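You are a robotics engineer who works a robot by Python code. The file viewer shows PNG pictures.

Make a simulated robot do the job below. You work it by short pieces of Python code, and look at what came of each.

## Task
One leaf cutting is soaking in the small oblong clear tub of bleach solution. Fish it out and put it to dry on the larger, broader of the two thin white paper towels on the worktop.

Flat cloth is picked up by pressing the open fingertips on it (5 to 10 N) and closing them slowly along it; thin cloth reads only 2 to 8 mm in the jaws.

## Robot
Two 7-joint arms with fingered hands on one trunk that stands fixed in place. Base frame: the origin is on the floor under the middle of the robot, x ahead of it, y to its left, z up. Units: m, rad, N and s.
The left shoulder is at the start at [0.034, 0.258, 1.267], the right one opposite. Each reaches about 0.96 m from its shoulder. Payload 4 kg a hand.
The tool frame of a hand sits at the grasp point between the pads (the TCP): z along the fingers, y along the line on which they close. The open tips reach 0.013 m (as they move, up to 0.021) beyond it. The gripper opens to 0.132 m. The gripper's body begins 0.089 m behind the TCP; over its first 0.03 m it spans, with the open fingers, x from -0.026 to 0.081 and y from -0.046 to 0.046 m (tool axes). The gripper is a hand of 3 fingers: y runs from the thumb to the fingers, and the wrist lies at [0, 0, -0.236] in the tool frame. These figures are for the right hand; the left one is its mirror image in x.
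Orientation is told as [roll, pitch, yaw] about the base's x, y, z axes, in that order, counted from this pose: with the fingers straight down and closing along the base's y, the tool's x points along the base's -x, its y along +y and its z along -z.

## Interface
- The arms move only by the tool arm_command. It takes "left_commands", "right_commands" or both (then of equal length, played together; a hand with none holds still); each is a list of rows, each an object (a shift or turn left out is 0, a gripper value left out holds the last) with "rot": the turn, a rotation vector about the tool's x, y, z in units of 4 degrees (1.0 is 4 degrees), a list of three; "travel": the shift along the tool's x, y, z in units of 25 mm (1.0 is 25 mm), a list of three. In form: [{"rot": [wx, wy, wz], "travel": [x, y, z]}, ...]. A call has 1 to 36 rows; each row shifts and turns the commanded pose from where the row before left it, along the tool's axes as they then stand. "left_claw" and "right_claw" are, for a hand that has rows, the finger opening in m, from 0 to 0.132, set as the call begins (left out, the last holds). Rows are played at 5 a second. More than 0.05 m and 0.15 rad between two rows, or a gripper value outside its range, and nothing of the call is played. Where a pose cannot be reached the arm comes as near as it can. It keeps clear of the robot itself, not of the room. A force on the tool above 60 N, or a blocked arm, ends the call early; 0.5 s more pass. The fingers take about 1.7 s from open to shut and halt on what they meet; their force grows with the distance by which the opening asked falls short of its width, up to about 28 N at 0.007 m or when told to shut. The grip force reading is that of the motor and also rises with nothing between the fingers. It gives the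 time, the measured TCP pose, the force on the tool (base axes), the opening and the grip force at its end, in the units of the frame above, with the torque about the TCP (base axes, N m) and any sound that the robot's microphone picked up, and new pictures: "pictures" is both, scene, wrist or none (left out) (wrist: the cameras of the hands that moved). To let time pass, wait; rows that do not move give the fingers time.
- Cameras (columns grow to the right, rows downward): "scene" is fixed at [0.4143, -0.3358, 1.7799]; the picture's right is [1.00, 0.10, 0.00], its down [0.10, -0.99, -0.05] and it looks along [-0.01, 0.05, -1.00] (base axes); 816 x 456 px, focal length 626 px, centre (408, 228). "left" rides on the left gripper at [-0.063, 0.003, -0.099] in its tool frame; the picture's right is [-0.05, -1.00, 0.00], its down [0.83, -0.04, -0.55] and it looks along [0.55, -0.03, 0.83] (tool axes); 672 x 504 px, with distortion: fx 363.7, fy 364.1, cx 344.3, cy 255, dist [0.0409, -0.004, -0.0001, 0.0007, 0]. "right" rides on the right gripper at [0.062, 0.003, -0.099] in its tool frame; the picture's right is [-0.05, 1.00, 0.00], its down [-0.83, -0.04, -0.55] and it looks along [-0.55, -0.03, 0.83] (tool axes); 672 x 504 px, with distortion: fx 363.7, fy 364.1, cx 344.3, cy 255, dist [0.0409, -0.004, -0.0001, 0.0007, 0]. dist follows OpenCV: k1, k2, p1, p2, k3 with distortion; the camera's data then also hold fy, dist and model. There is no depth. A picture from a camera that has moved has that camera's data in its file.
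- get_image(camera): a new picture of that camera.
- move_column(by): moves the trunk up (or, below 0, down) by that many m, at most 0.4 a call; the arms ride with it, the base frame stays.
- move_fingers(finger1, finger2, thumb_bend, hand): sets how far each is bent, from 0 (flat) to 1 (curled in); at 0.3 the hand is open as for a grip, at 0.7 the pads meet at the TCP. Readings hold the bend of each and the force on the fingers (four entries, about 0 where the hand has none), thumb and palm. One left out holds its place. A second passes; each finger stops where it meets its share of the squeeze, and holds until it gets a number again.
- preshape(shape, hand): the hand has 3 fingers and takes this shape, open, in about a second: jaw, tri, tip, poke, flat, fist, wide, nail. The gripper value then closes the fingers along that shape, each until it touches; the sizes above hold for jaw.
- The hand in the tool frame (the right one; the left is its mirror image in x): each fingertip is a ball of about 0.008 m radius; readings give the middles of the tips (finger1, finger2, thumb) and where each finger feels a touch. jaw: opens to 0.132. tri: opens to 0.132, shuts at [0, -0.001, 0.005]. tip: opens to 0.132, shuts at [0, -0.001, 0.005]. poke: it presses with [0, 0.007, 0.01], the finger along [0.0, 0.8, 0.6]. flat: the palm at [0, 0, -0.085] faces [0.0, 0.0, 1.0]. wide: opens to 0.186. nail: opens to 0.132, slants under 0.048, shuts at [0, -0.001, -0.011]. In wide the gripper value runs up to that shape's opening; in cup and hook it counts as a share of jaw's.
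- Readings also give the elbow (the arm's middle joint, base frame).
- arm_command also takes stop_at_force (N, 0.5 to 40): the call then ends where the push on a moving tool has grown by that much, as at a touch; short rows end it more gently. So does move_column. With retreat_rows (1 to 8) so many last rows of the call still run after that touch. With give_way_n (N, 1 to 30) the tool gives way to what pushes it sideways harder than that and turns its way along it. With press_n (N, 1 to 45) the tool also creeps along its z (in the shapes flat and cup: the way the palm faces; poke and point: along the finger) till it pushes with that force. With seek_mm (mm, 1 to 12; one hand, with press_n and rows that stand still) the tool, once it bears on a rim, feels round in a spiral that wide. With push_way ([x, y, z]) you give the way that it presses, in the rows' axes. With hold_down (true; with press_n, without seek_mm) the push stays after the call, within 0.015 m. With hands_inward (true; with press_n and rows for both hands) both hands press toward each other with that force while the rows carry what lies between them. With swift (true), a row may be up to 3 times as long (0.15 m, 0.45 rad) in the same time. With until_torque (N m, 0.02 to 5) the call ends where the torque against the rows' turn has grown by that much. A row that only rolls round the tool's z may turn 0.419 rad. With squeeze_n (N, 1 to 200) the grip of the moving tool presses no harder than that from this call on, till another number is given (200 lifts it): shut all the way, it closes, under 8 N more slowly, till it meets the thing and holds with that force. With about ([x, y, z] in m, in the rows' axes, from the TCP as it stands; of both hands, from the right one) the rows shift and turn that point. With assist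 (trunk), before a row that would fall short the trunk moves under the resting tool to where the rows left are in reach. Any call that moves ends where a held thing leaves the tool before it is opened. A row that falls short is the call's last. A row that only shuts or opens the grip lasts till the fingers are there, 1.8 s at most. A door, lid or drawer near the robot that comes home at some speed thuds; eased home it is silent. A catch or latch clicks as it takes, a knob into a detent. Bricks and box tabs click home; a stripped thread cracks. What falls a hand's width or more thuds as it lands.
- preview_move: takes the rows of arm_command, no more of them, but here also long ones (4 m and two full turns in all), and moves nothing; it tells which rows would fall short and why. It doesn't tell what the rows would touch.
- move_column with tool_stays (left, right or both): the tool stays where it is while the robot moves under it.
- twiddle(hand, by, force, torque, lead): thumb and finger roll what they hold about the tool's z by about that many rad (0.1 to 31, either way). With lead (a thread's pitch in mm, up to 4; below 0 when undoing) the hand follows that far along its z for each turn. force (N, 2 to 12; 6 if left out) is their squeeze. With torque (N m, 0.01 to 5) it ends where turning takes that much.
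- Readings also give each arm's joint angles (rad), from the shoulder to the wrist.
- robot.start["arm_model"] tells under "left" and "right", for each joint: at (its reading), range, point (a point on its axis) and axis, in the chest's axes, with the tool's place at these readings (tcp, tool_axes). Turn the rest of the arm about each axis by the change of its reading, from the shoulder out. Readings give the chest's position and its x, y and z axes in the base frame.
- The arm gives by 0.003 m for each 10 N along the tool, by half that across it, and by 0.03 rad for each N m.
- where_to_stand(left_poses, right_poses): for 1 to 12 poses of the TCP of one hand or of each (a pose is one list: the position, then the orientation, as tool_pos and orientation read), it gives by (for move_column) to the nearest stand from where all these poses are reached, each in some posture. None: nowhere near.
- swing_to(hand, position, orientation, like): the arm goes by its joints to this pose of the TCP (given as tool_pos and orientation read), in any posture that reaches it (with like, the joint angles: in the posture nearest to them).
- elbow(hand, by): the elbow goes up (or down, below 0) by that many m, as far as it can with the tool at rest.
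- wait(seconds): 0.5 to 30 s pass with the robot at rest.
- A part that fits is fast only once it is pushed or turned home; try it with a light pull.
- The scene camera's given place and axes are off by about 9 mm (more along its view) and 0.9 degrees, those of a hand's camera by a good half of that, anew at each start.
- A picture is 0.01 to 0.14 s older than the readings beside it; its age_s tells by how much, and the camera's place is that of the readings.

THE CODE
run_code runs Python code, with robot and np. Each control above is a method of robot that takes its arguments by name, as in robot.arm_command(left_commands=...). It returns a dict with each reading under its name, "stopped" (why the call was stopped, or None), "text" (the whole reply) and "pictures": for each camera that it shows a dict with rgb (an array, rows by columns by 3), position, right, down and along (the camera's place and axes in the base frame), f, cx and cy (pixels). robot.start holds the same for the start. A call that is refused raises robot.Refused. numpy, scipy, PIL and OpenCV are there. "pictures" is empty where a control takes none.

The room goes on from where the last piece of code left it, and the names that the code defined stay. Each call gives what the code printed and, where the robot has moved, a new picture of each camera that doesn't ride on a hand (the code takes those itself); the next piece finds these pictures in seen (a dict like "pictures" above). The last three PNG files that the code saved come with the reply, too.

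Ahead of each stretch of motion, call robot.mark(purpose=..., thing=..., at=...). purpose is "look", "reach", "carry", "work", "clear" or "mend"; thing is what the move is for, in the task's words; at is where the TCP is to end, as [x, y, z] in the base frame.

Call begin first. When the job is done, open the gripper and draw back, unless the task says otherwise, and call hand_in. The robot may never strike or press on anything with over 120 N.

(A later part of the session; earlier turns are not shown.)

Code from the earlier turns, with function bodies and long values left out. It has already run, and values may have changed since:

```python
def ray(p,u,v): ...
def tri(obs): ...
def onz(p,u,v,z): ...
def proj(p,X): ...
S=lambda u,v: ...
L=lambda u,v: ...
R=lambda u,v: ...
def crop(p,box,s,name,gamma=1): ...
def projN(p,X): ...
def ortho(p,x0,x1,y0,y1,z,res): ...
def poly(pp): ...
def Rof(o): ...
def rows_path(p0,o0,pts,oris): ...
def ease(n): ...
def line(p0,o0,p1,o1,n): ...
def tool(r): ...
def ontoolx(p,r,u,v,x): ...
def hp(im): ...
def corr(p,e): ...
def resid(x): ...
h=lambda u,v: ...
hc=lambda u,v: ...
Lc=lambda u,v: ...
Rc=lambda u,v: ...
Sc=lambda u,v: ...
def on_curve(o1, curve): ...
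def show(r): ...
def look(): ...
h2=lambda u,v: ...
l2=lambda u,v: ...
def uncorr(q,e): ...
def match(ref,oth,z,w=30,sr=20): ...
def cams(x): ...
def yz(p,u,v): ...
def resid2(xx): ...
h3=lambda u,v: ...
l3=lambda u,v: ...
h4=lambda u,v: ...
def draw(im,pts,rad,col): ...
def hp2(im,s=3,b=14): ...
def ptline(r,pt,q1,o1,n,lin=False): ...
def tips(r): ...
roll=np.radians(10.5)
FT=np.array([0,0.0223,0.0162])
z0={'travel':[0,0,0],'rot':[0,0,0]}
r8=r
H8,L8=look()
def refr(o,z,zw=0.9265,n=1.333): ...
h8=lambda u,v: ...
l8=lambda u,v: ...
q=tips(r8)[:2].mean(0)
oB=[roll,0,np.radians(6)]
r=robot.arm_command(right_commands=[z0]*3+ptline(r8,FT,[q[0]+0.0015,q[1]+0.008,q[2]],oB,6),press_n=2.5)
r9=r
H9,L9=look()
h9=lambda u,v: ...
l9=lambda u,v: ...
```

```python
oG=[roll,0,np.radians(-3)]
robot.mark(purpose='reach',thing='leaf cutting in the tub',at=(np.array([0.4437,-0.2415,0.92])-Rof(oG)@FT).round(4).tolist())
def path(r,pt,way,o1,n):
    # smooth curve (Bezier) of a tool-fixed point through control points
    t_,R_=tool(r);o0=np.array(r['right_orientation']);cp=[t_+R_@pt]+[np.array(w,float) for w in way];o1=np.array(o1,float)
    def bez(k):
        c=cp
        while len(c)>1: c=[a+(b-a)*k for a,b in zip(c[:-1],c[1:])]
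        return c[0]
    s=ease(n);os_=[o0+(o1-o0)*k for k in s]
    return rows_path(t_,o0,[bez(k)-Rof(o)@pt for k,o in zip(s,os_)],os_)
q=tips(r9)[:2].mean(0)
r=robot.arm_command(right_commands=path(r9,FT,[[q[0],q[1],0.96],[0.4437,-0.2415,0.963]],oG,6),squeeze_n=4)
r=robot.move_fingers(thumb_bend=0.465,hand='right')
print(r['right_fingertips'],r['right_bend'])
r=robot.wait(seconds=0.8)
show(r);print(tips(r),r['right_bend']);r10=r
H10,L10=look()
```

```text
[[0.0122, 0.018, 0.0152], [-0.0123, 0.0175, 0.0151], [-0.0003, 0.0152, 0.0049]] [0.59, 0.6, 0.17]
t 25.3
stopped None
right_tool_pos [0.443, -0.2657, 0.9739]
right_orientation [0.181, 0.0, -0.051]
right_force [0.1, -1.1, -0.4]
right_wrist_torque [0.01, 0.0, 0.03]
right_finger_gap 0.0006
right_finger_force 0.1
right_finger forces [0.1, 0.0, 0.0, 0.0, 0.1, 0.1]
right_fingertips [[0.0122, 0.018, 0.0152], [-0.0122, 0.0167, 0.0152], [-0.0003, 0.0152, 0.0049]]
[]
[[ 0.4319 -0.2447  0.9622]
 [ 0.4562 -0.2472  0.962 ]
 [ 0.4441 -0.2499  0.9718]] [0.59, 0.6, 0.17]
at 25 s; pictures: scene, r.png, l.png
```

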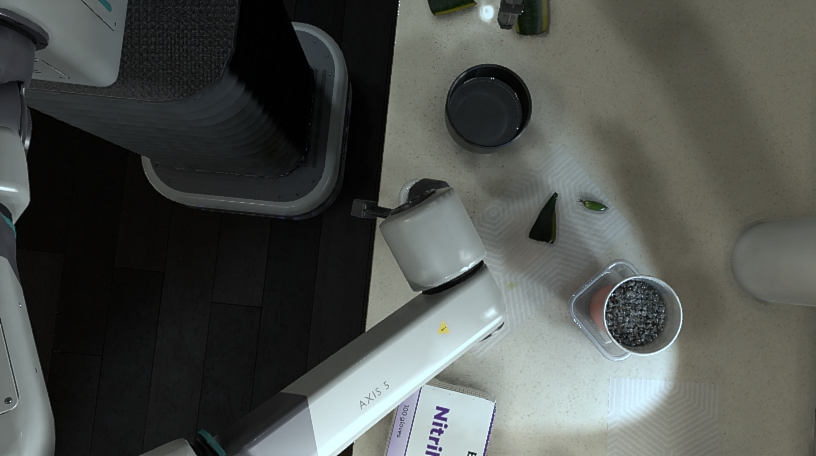

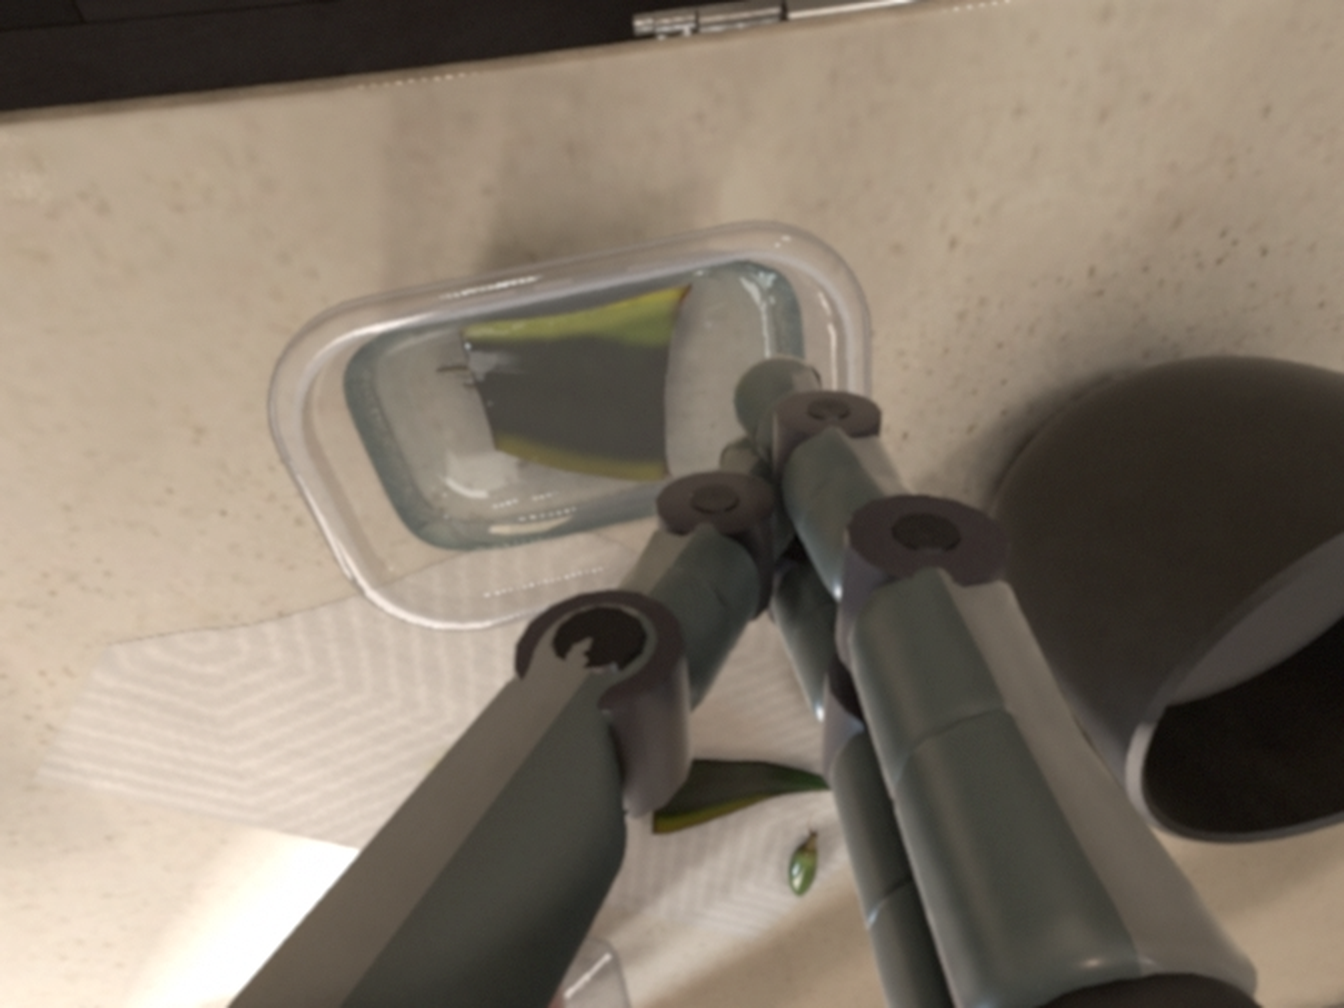

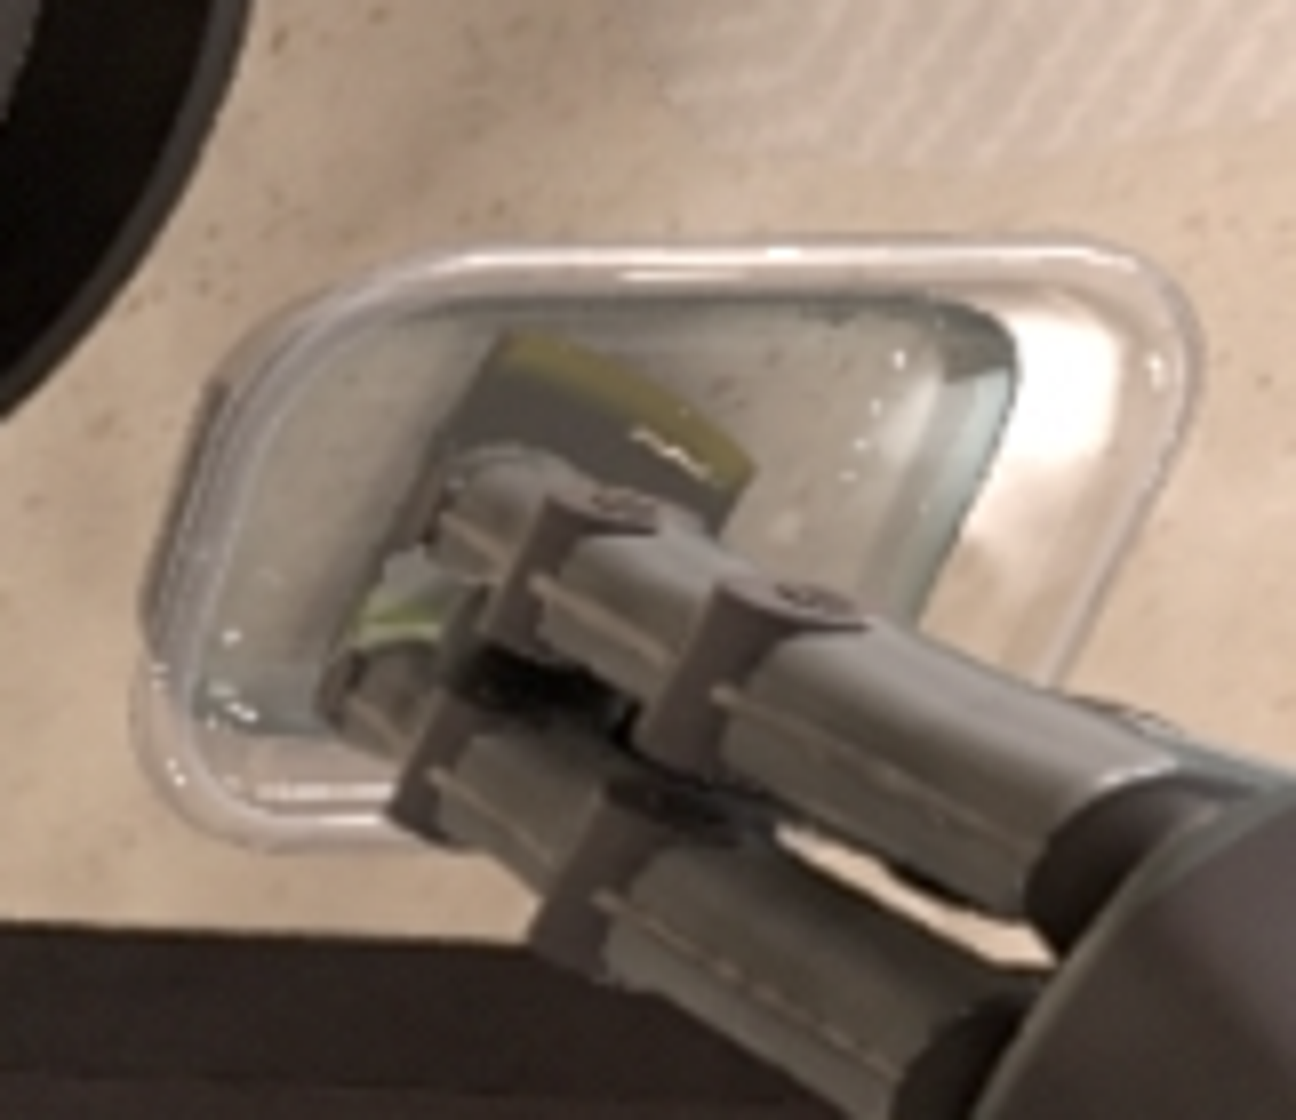

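```python
h10=lambda u,v:(H10,u/2-.5,v/2-.5)
print('narrow',[refr(h10(*q),0.917)[:2] for q in [(464,327),(480,390),(496,448)]],'wide',[refr(h10(*q),z)[:2] for q,z in [((691,286),0.928),((674,330),0.92),((666,385),0.916),((665,430),0.915),((668,474),0.918)]])
print('rim inner',[onz(*h10(*q),0.946)[:2] for q in [(310,450),(845,340)]])
oG=[0,0,np.radians(-5)]
robot.mark(purpose='reach',thing='leaf cutting in the tub',at=[0.4435,-0.279,0.925])
r=robot.arm_command(right_commands=line(r10['right_tool_pos'],r10['right_orientation'],[0.4435,-0.279,0.975],oG,4))
r=robot.preshape(shape='jaw',hand='right')
p_=np.array(r['right_tool_pos']);o_=np.array(r['right_orientation'])
ks=[0,0.02,0.06,0.13,0.25,0.45,0.7,0.9,1,1]
r=robot.arm_command(right_commands=rows_path(p_,o_,[p_+(np.array([0.4435,-0.279,0.944])-p_)*k for k in ks],[o_+(np.array(oG)-o_)*k for k in ks]),right_claw=0.047)
show(r);print(tips(r),r.get('right_touch'));r11=r
H11,L11=look()
```

```text
narrow [array([ 0.4237, -0.3011]), array([ 0.4381, -0.3016]), array([ 0.4529, -0.3017])] wide [array([ 0.4201, -0.253 ]), array([ 0.431 , -0.2568]), array([ 0.4449, -0.2599]), array([ 0.4568, -0.2615]), array([ 0.468 , -0.2625])]
rim inner [array([ 0.4335, -0.3301]), array([ 0.4299, -0.2263])]
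t 31.6
stopped None
right_tool_pos [0.4443, -0.2798, 0.9431]
right_orientation [0.001, -0.003, -0.088]
right_force [0.5, 0.8, 0.0]
right_wrist_torque [-0.02, 0.01, -0.05]
right_finger_gap 0.0479
right_finger_force 0.1
right_finger forces [0.0, 0.0, 0.1, 0.0, 0.0, 0.0]
right_fingertips [[0.011, 0.0312, 0.0055], [-0.0121, 0.0316, 0.0047], [0.0002, -0.0331, 0.0039]]
["right joints allow a turn about the tool's z of: [0.698, -5.411]"]
[[ 0.4361 -0.2477  0.9376]
 [ 0.4591 -0.2494  0.9385]
 [ 0.4412 -0.3128  0.9392]] None
at 32 s; pictures: scene, r.png, l.png
```

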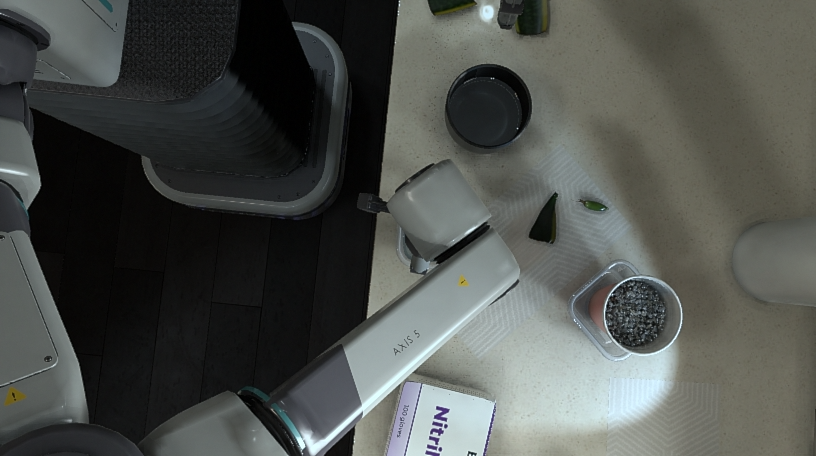

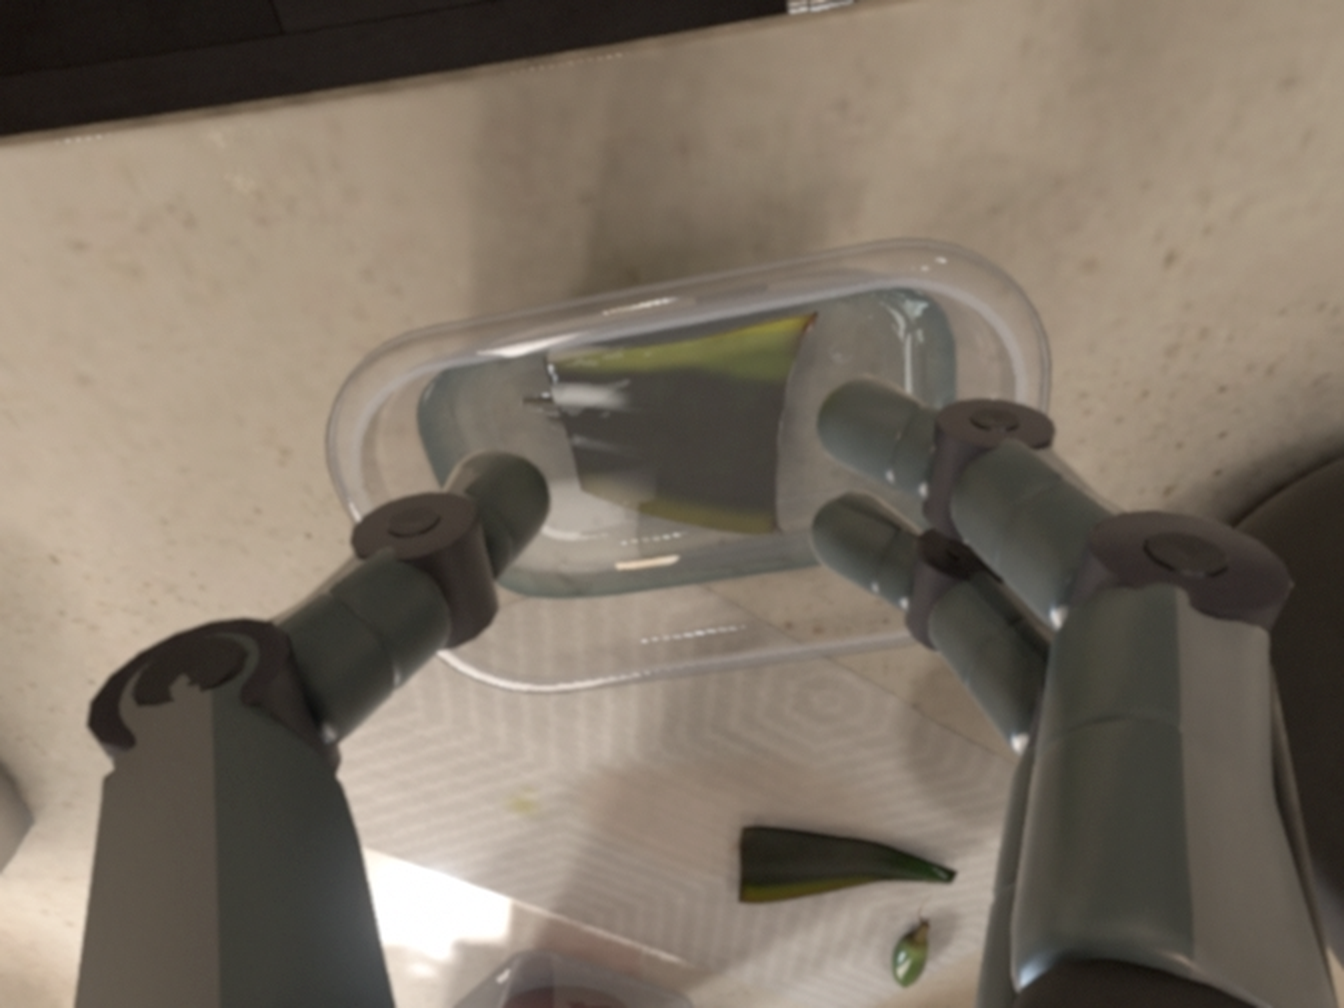

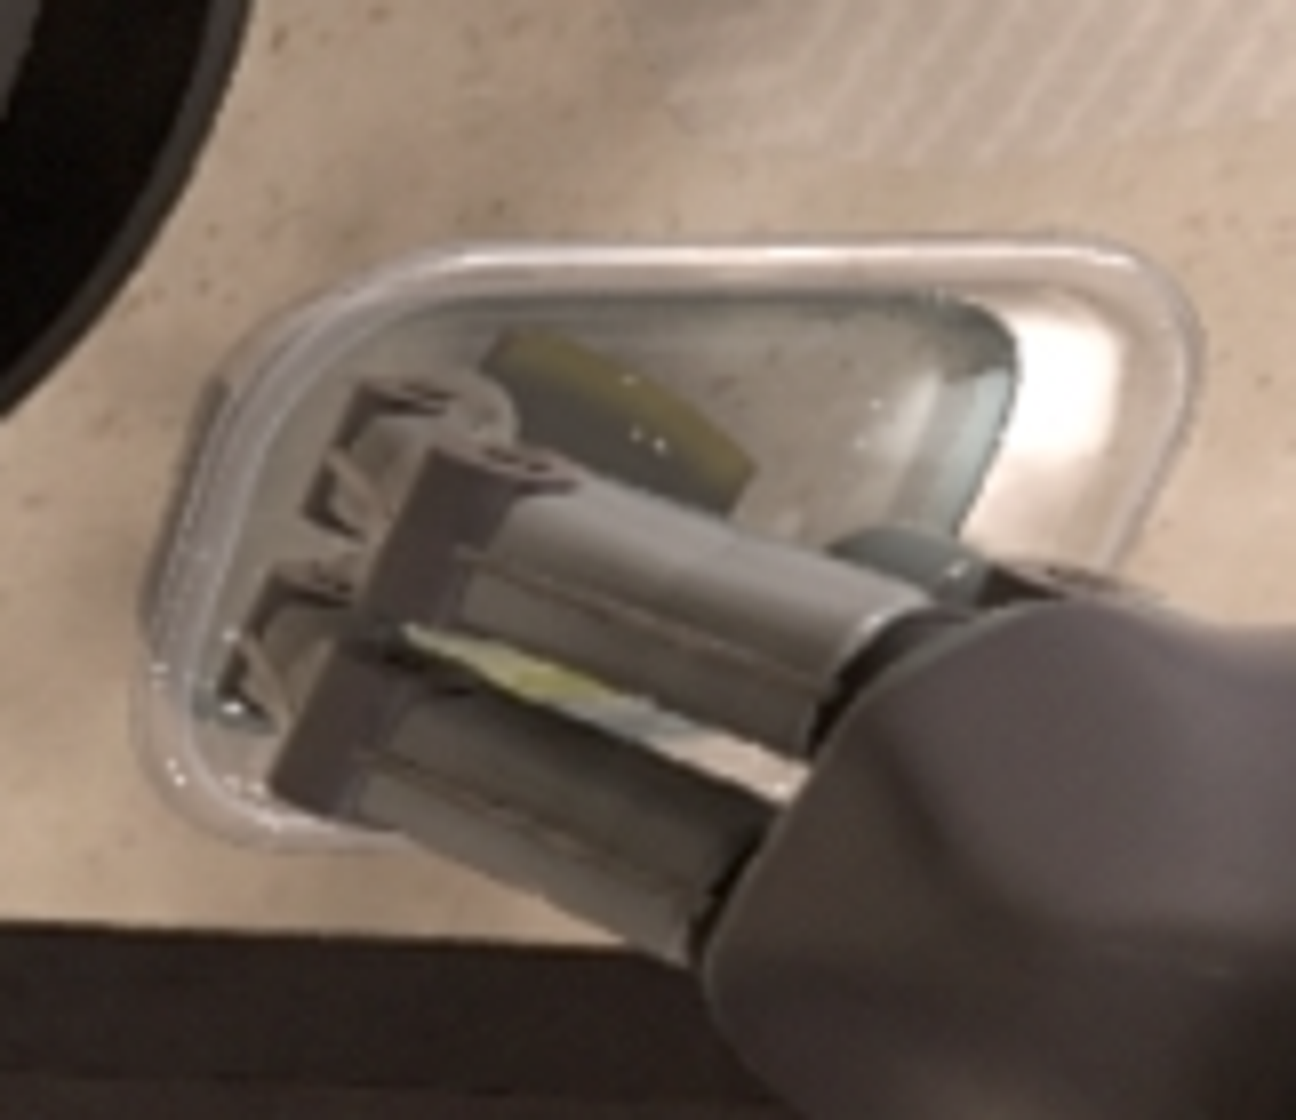

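```python
h11=lambda u,v:(H11,u/2-.5,v/2-.5)
t_,R_=tool(r11)
T=lambda X:(R_.T@(X-t_))[:2]
print('tool frame xy')
print('narrow',[T(refr(h11(*q),0.917)) for q in [(546,354),(566,425),(582,490)]],'wide',[T(refr(h11(*q),z)) for q,z in [((817,313),0.928),((792,370),0.92),((781,420),0.916),((776,480),0.915),((778,530),0.918)]])
print('rim inner',[T(onz(*h11(*q),0.946)) for q in [(358,450),(366,495),(1015,370),(1015,398)]],'outer',[T(onz(*h11(*q),0.944)) for q in [(330,470),(350,512),(1051,400)]])
for n,(u,v),xx in [('th dip',(414,521),0.0095),('th pip',(190,668),0.0095),('f dip',(994,421),0.02),('f pip',(1186,554),0.02),('th tip',(503,497),0),('f1 tip',(860,420),0.0115),('f2 tip',(850,532),-0.012)]:
    print(n,ontoolx(H11,r11,u/2-.5,v/2-.5,xx))
```

```text
tool frame xy
narrow [array([ 0.0203, -0.0244]), array([ 0.0057, -0.0229]), array([-0.0093, -0.0218])] wide [array([0.0279, 0.0239]), array([0.0154, 0.0208]), array([0.0039, 0.0192]), array([-0.0101,  0.0185]), array([-0.0212,  0.0188])]
rim inner [array([ 0.016 , -0.0507]), array([ 0.0076, -0.0519]), array([0.0235, 0.0506]), array([0.0189, 0.0515])] outer [array([ 0.0115, -0.0574]), array([ 0.0032, -0.0567]), array([0.0173, 0.0579])]
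th dip [ 0.0095 -0.04   -0.0144]
th pip [ 0.0095 -0.0567 -0.0433]
f dip [ 0.02    0.045  -0.0121]
f pip [ 0.02    0.0532 -0.044 ]
th tip [ 0.     -0.0329  0.0068]
f1 tip [0.0115 0.0308 0.0073]
f2 tip [-0.012   0.0307  0.0075]
at 32 s; pictures: none, as the robot has not moved
```

```python
oG=np.array([0,0,np.radians(-2.5)])
p_=np.array(r11['right_tool_pos']);o_=np.array(r11['right_orientation'])
zs=[0.940,0.937,0.934,0.932,0.9305,0.929,0.928,0.927,0.926,0.925,0.924,0.923]
ks=np.clip((np.arange(len(zs))+1)/4,0,1)
tgt=np.array([0.4438,-0.2799])
r=robot.arm_command(right_commands=rows_path(p_,o_,[[*(p_[:2]+(tgt-p_[:2])*k),z] for k,z in zip(ks,zs)],[o_+(oG-o_)*k for k in ks]),stop_at_force=2.0)
show(r);print(tips(r),r.get('right_touch'));r12=r
H12,L12=look()
```

```text
t 33.4
stopped stopped in row 6 (right hand): the force on the tool changed by as much as was asked; the commanded pose now lies on the row's line, as far along as the tool got
right_tool_pos [0.4425, -0.2786, 0.9334]
right_orientation [-0.001, 0.0, -0.045]
right_force [-0.5, -0.3, 0.8]
right_wrist_torque [0.0, 0.01, 0.04]
right_finger_gap 0.0463
right_finger_force 0.0
right_finger forces [1.0, 0.0, 0.0, 0.0, 0.6, 0.0]
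right_fingertips [[0.0123, 0.0308, 0.0051], [-0.0121, 0.0316, 0.0047], [-0.0005, -0.0326, 0.0037]]
["right joints allow a turn about the tool's z of: [0.698, -5.411]", "stopped in row 6 (right hand): the force on the tool changed by as much as was asked; the commanded pose now lies on the row's line, as far along as the tool got"]
[[ 0.4316 -0.2473  0.9283]
 [ 0.456  -0.2476  0.9287]
 [ 0.4415 -0.3112  0.9297]] [[0.012, 0.0539, -0.0121], None, [-0.0007, -0.0482, -0.0135]]
at 33 s; pictures: scene, r.png, l.png
```

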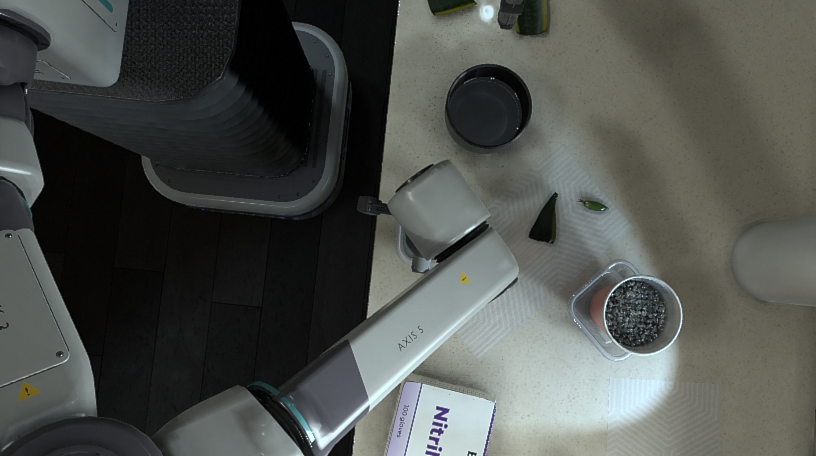

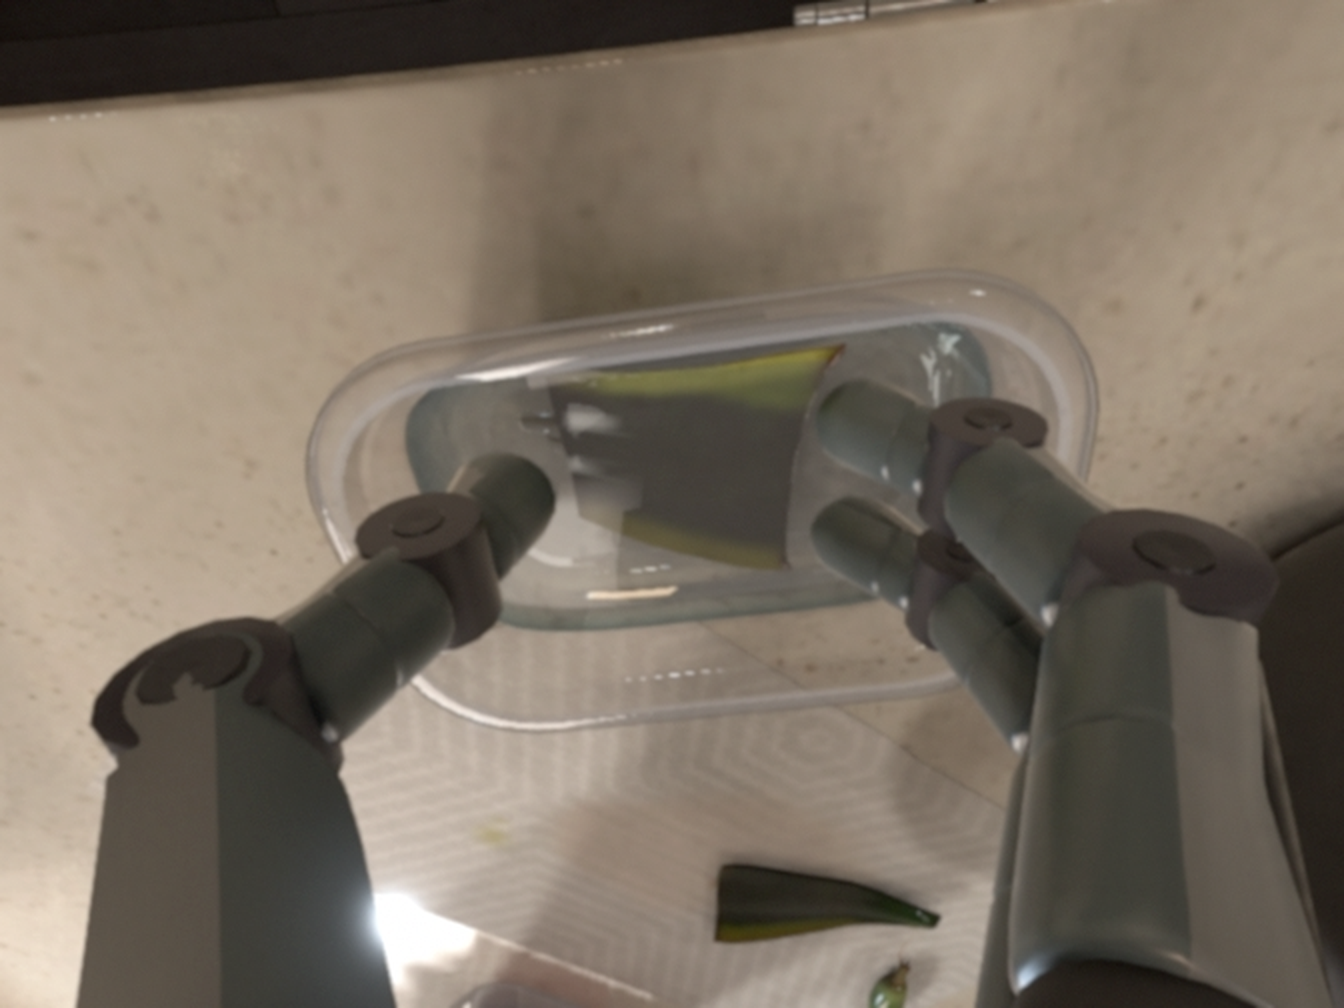

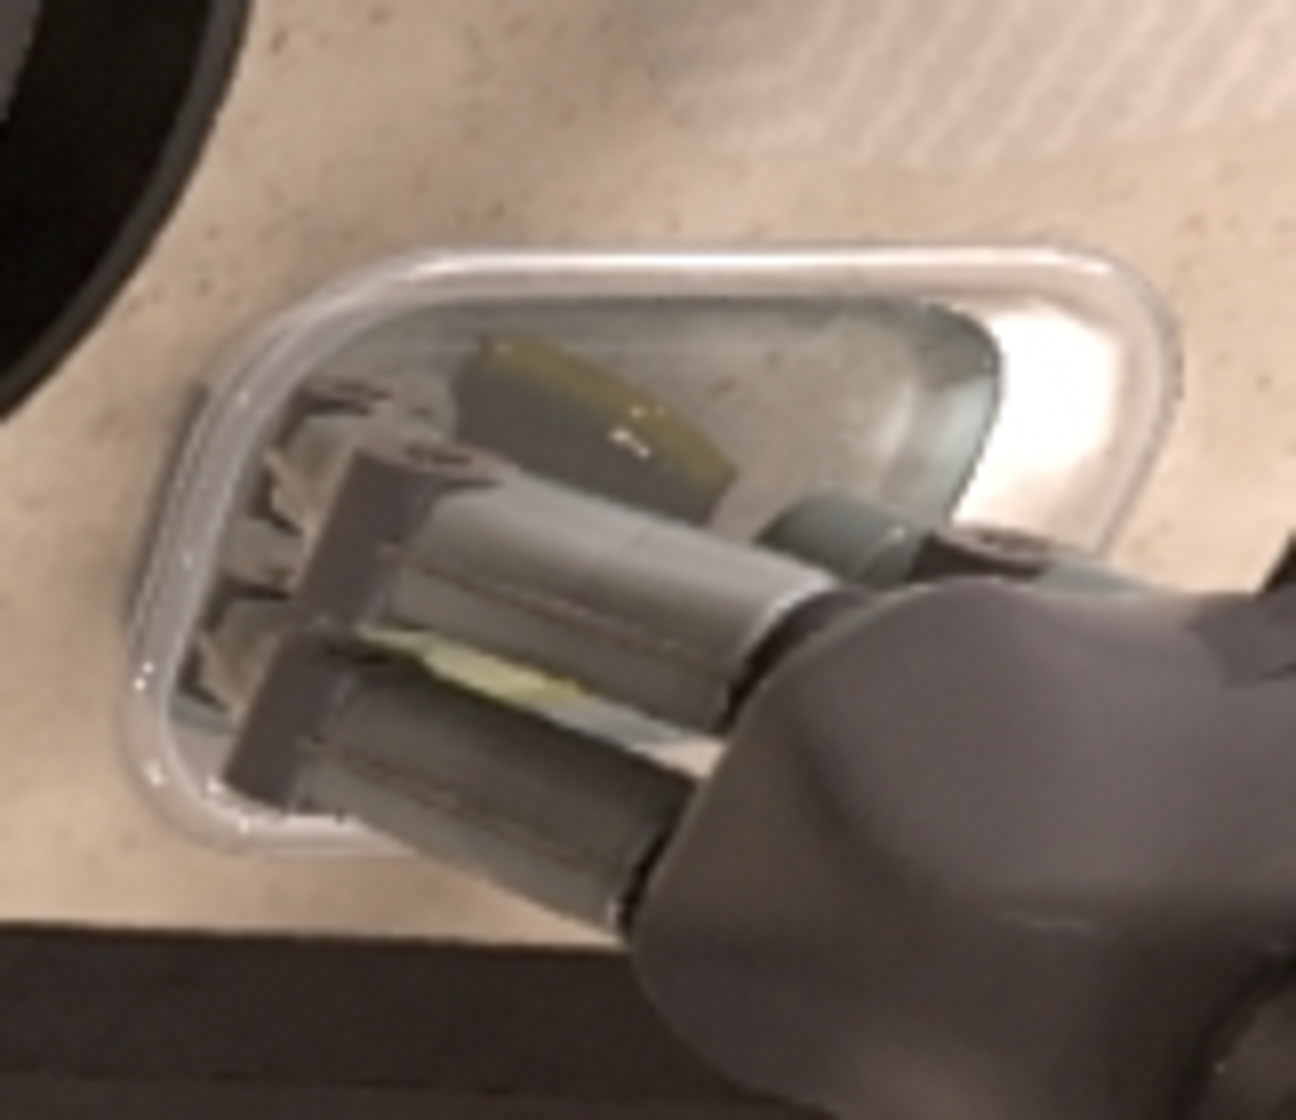

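```python
h12=lambda u,v:(H12,u/2-.5,v/2-.5)
t_,R_=tool(r12)
print('narrow',[T(refr(h12(*q),0.917)) for q in [(548,385),(566,450),(580,518)]],'wide',[T(refr(h12(*q),z)) for q,z in [((845,346),0.928),((812,400),0.92),((795,455),0.916),((787,520),0.915),((788,568),0.918)]])
oG=np.array([0,0,np.radians(1.5)])
p_=np.array(r12['right_tool_pos']);o_=np.array(r12['right_orientation'])
zs=[0.9334,0.933,0.932,0.931,0.930,0.929,0.928,0.927,0.926,0.925,0.924]
ks=np.clip((np.arange(len(zs))+1)/3,0,1)
tgt=np.array([0.4432,-0.2784])
r=robot.arm_command(right_commands=rows_path(p_,o_,[[*(p_[:2]+(tgt-p_[:2])*k),z] for k,z in zip(ks,zs)],[o_+(oG-o_)*k for k in ks]),right_claw=0.0415,stop_at_force=2.5)
show(r);print(tips(r),r.get('right_touch'));r13=r
H13,L13=look()
```

```text
narrow [array([ 0.0153, -0.0231]), array([ 0.0023, -0.0219]), array([-0.0128, -0.0213])] wide [array([0.0228, 0.0269]), array([0.0109, 0.023 ]), array([-0.0014,  0.0208]), array([-0.0164,  0.0196]), array([-0.0268,  0.0198])]
t 34.4
stopped stopped in row 3 (right hand): the held thing left the tool; the commanded pose is now the measured one
right_tool_pos [0.4425, -0.2786, 0.9339]
right_orientation [-0.001, 0.006, -0.016]
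right_force [0.2, 0.5, -0.2]
right_wrist_torque [-0.01, 0.02, 0.02]
right_finger_gap 0.0357
right_finger_force 3.8
right_finger forces [0.0, 0.1, 0.1, 0.0, 0.0, 0.1]
right_fingertips [[0.0117, 0.0253, 0.0049], [-0.0116, 0.0248, 0.0045], [0.0004, -0.0249, 0.0031]]
["right joints allow a turn about the tool's z of: [0.873, -5.236]", 'stopped in row 3 (right hand): the held thing left the tool; the commanded pose is now the measured one']
[[ 0.4312 -0.2531  0.929 ]
 [ 0.4545 -0.254   0.9293]
 [ 0.4417 -0.3035  0.9308]] None
at 35 s; pictures: scene, r.png, l.png
```

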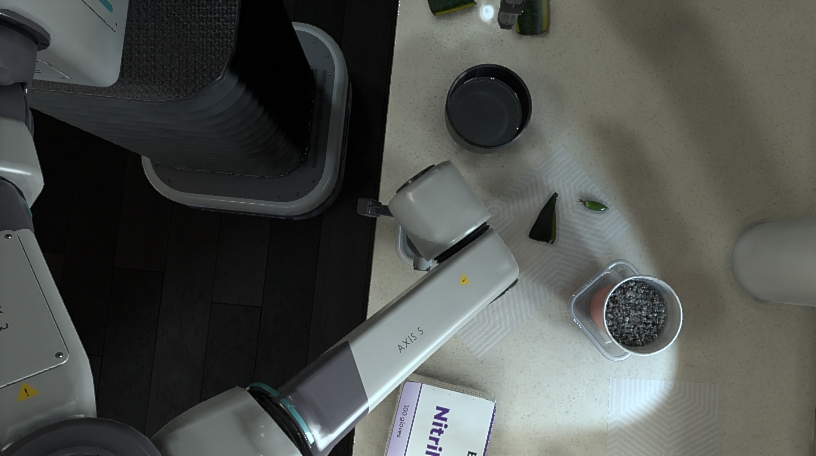

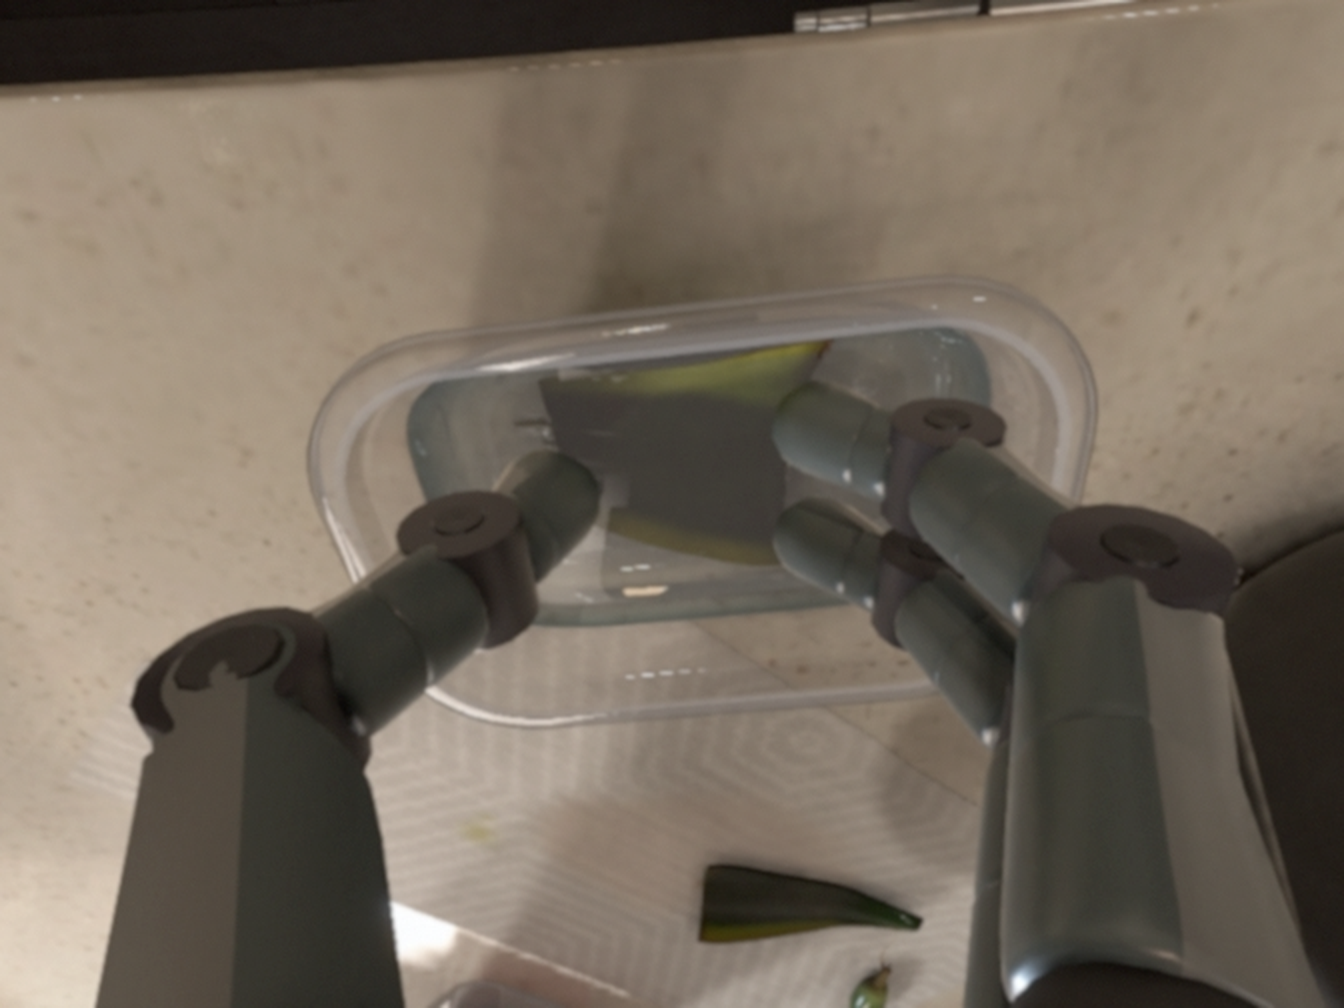

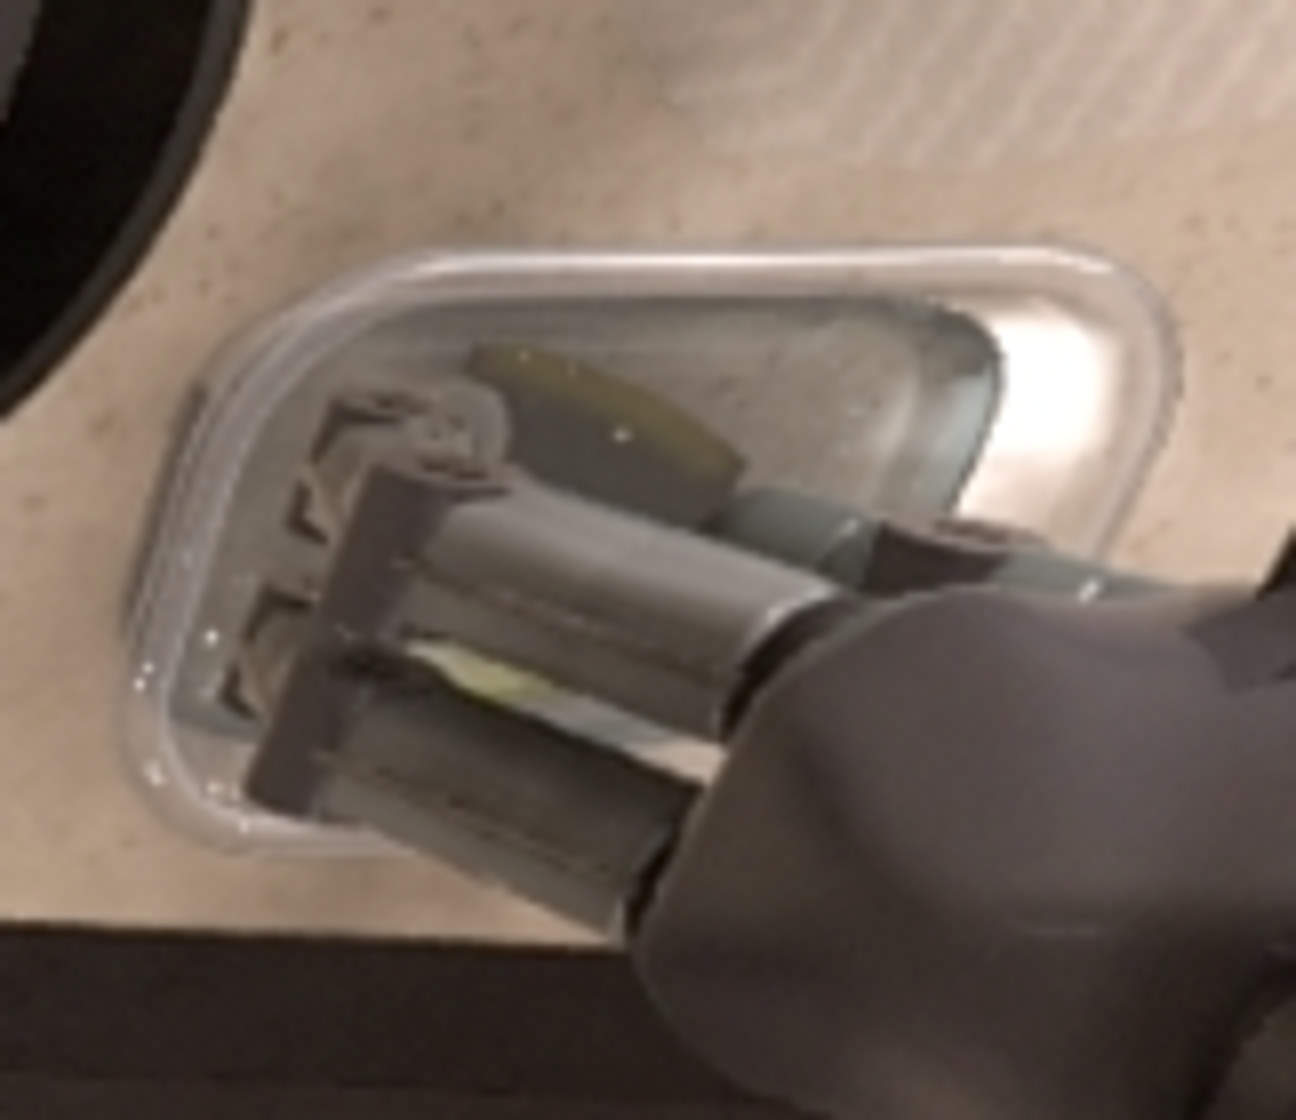

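```python
r=robot.wait(seconds=0.5)
show(r);print(tips(r),r.get('right_touch'));r14=r
H14,L14=look()
```

```text
t 35.2
stopped None
right_tool_pos [0.4424, -0.2786, 0.9339]
right_orientation [-0.001, 0.006, -0.016]
right_force [0.0, -0.2, -0.6]
right_wrist_torque [0.0, -0.02, 0.02]
right_finger_gap 0.0413
right_finger_force 0.0
right_finger forces [0.1, 0.0, 0.0, 0.0, 0.0, 0.1]
right_fingertips [[0.0121, 0.0278, 0.0055], [-0.0125, 0.0285, 0.0052], [0.0003, -0.0287, 0.0034]]
[]
[[ 0.4307 -0.2506  0.9284]
 [ 0.4553 -0.2503  0.9286]
 [ 0.4416 -0.3073  0.9305]] None
at 35 s; pictures: scene, r.png, l.png
```

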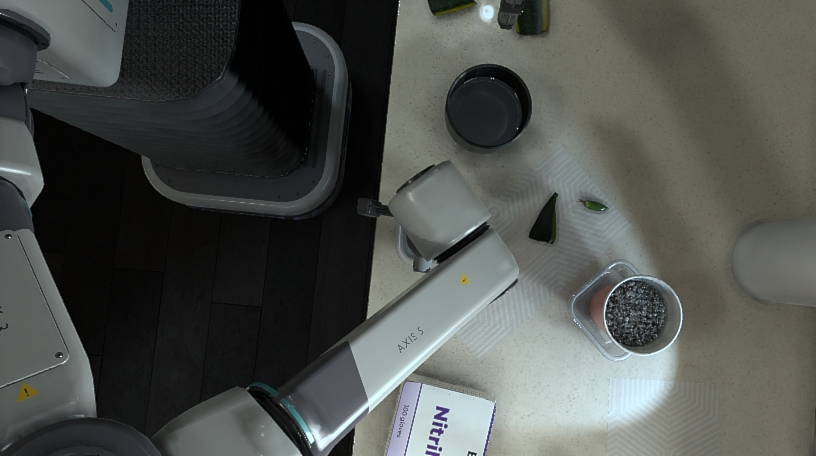

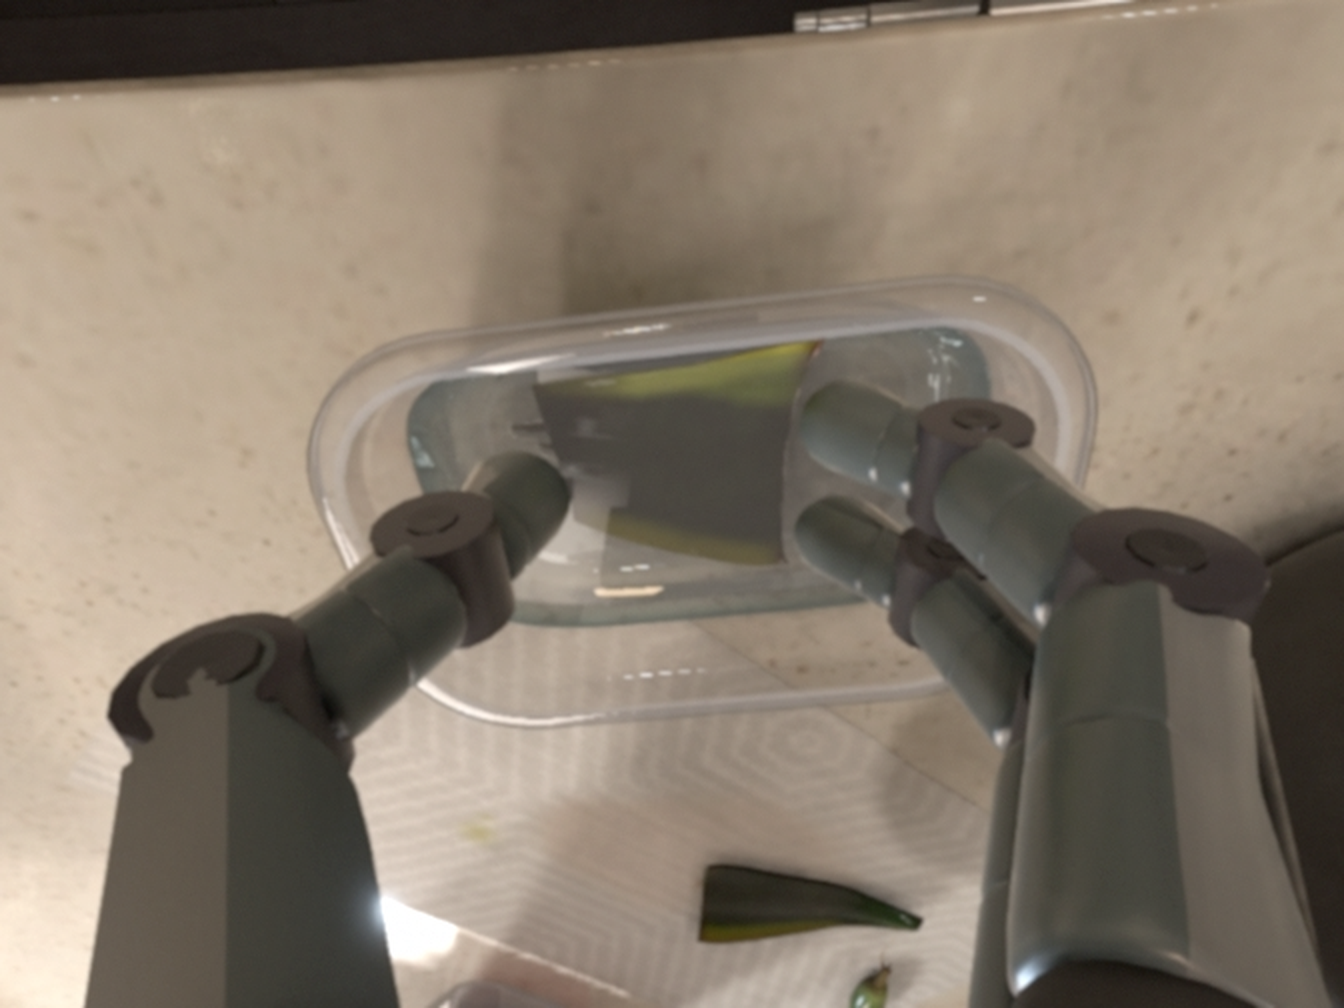

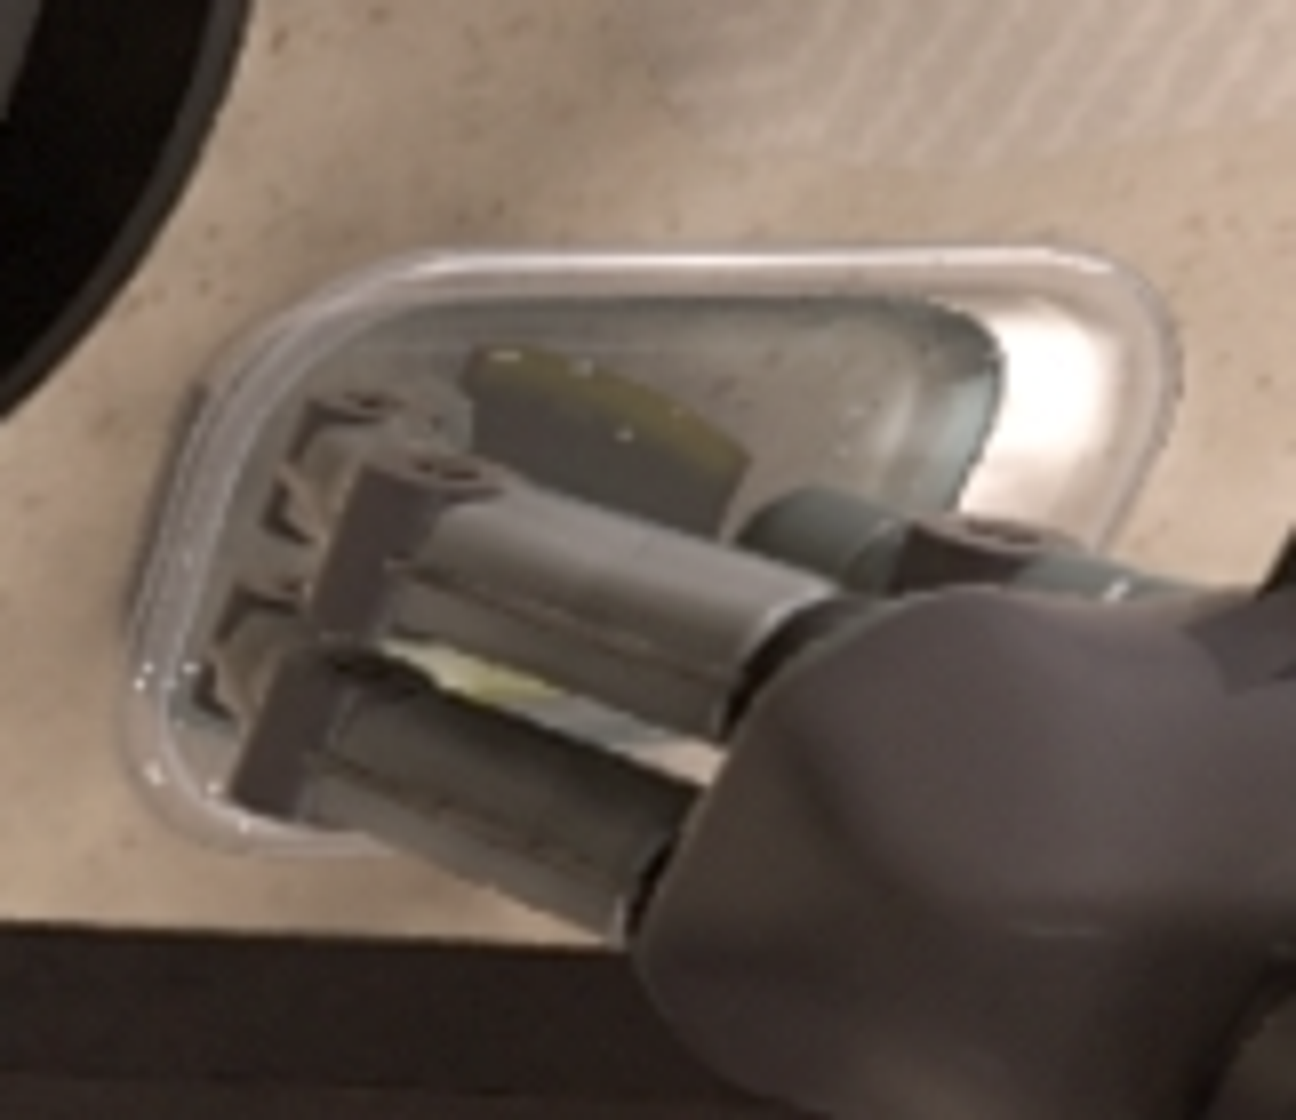

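```python
h14=lambda u,v:(H14,u/2-.5,v/2-.5)
t_,R_=tool(r14)
print('narrow',[T(refr(h14(*q),0.917)) for q in [(535,383),(555,455),(578,518)]],'wide',[T(refr(h14(*q),z)) for q,z in [((822,342),0.928),((797,392),0.92),((784,450),0.916),((782,510),0.915),((786,562),0.918)]])
oG=np.array([np.radians(1.0),0,np.radians(1.0)])
p_=np.array(r14['right_tool_pos']);o_=np.array(r14['right_orientation'])
zs=[0.9325,0.931,0.930,0.929,0.928,0.927,0.926,0.925,0.924]
ks=np.clip((np.arange(len(zs))+1)/3,0,1)
tgt=np.array([0.4427,-0.2784])
r=robot.arm_command(right_commands=rows_path(p_,o_,[[*(p_[:2]+(tgt-p_[:2])*k),z] for k,z in zip(ks,zs)],[o_+(oG-o_)*k for k in ks]),stop_at_force=2.5)
show(r);print(tips(r),r.get('right_touch'));r15=r
H15,L15=look()
```

```text
narrow [array([ 0.0163, -0.0262]), array([ 0.0019, -0.0249]), array([-0.0123, -0.0224])] wide [array([0.0243, 0.0224]), array([0.0131, 0.0196]), array([0.0003, 0.0179]), array([-0.0134,  0.0179]), array([-0.0247,  0.0187])]
t 37.2
stopped stopped in row 7 (right hand): the force on the tool changed by as much as was asked; the commanded pose now lies on the row's line, as far along as the tool got
right_tool_pos [0.445, -0.2768, 0.9286]
right_orientation [0.015, 0.0, 0.022]
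right_force [0.6, -0.3, -0.1]
right_wrist_torque [-0.03, -0.01, 0.02]
right_finger_gap 0.0412
right_finger_force 0.1
right_finger forces [0.6, 0.1, 0.0, 0.0, 1.0, 0.0]
right_fingertips [[0.0116, 0.0285, 0.0058], [-0.0125, 0.0285, 0.0052], [0.0001, -0.0308, 0.0045]]
["right joints allow a turn about the tool's z of: [0.873, -5.236]", "stopped in row 7 (right hand): the force on the tool changed by as much as was asked; the commanded pose now lies on the row's line, as far along as the tool got"]
[[ 0.4328 -0.2485  0.9232]
 [ 0.4569 -0.248   0.9238]
 [ 0.4456 -0.3075  0.9236]] [[0.0117, 0.0528, -0.0159], None, [-0.0001, -0.051, -0.0194]]
at 37 s; pictures: scene, r.png, l.png
```

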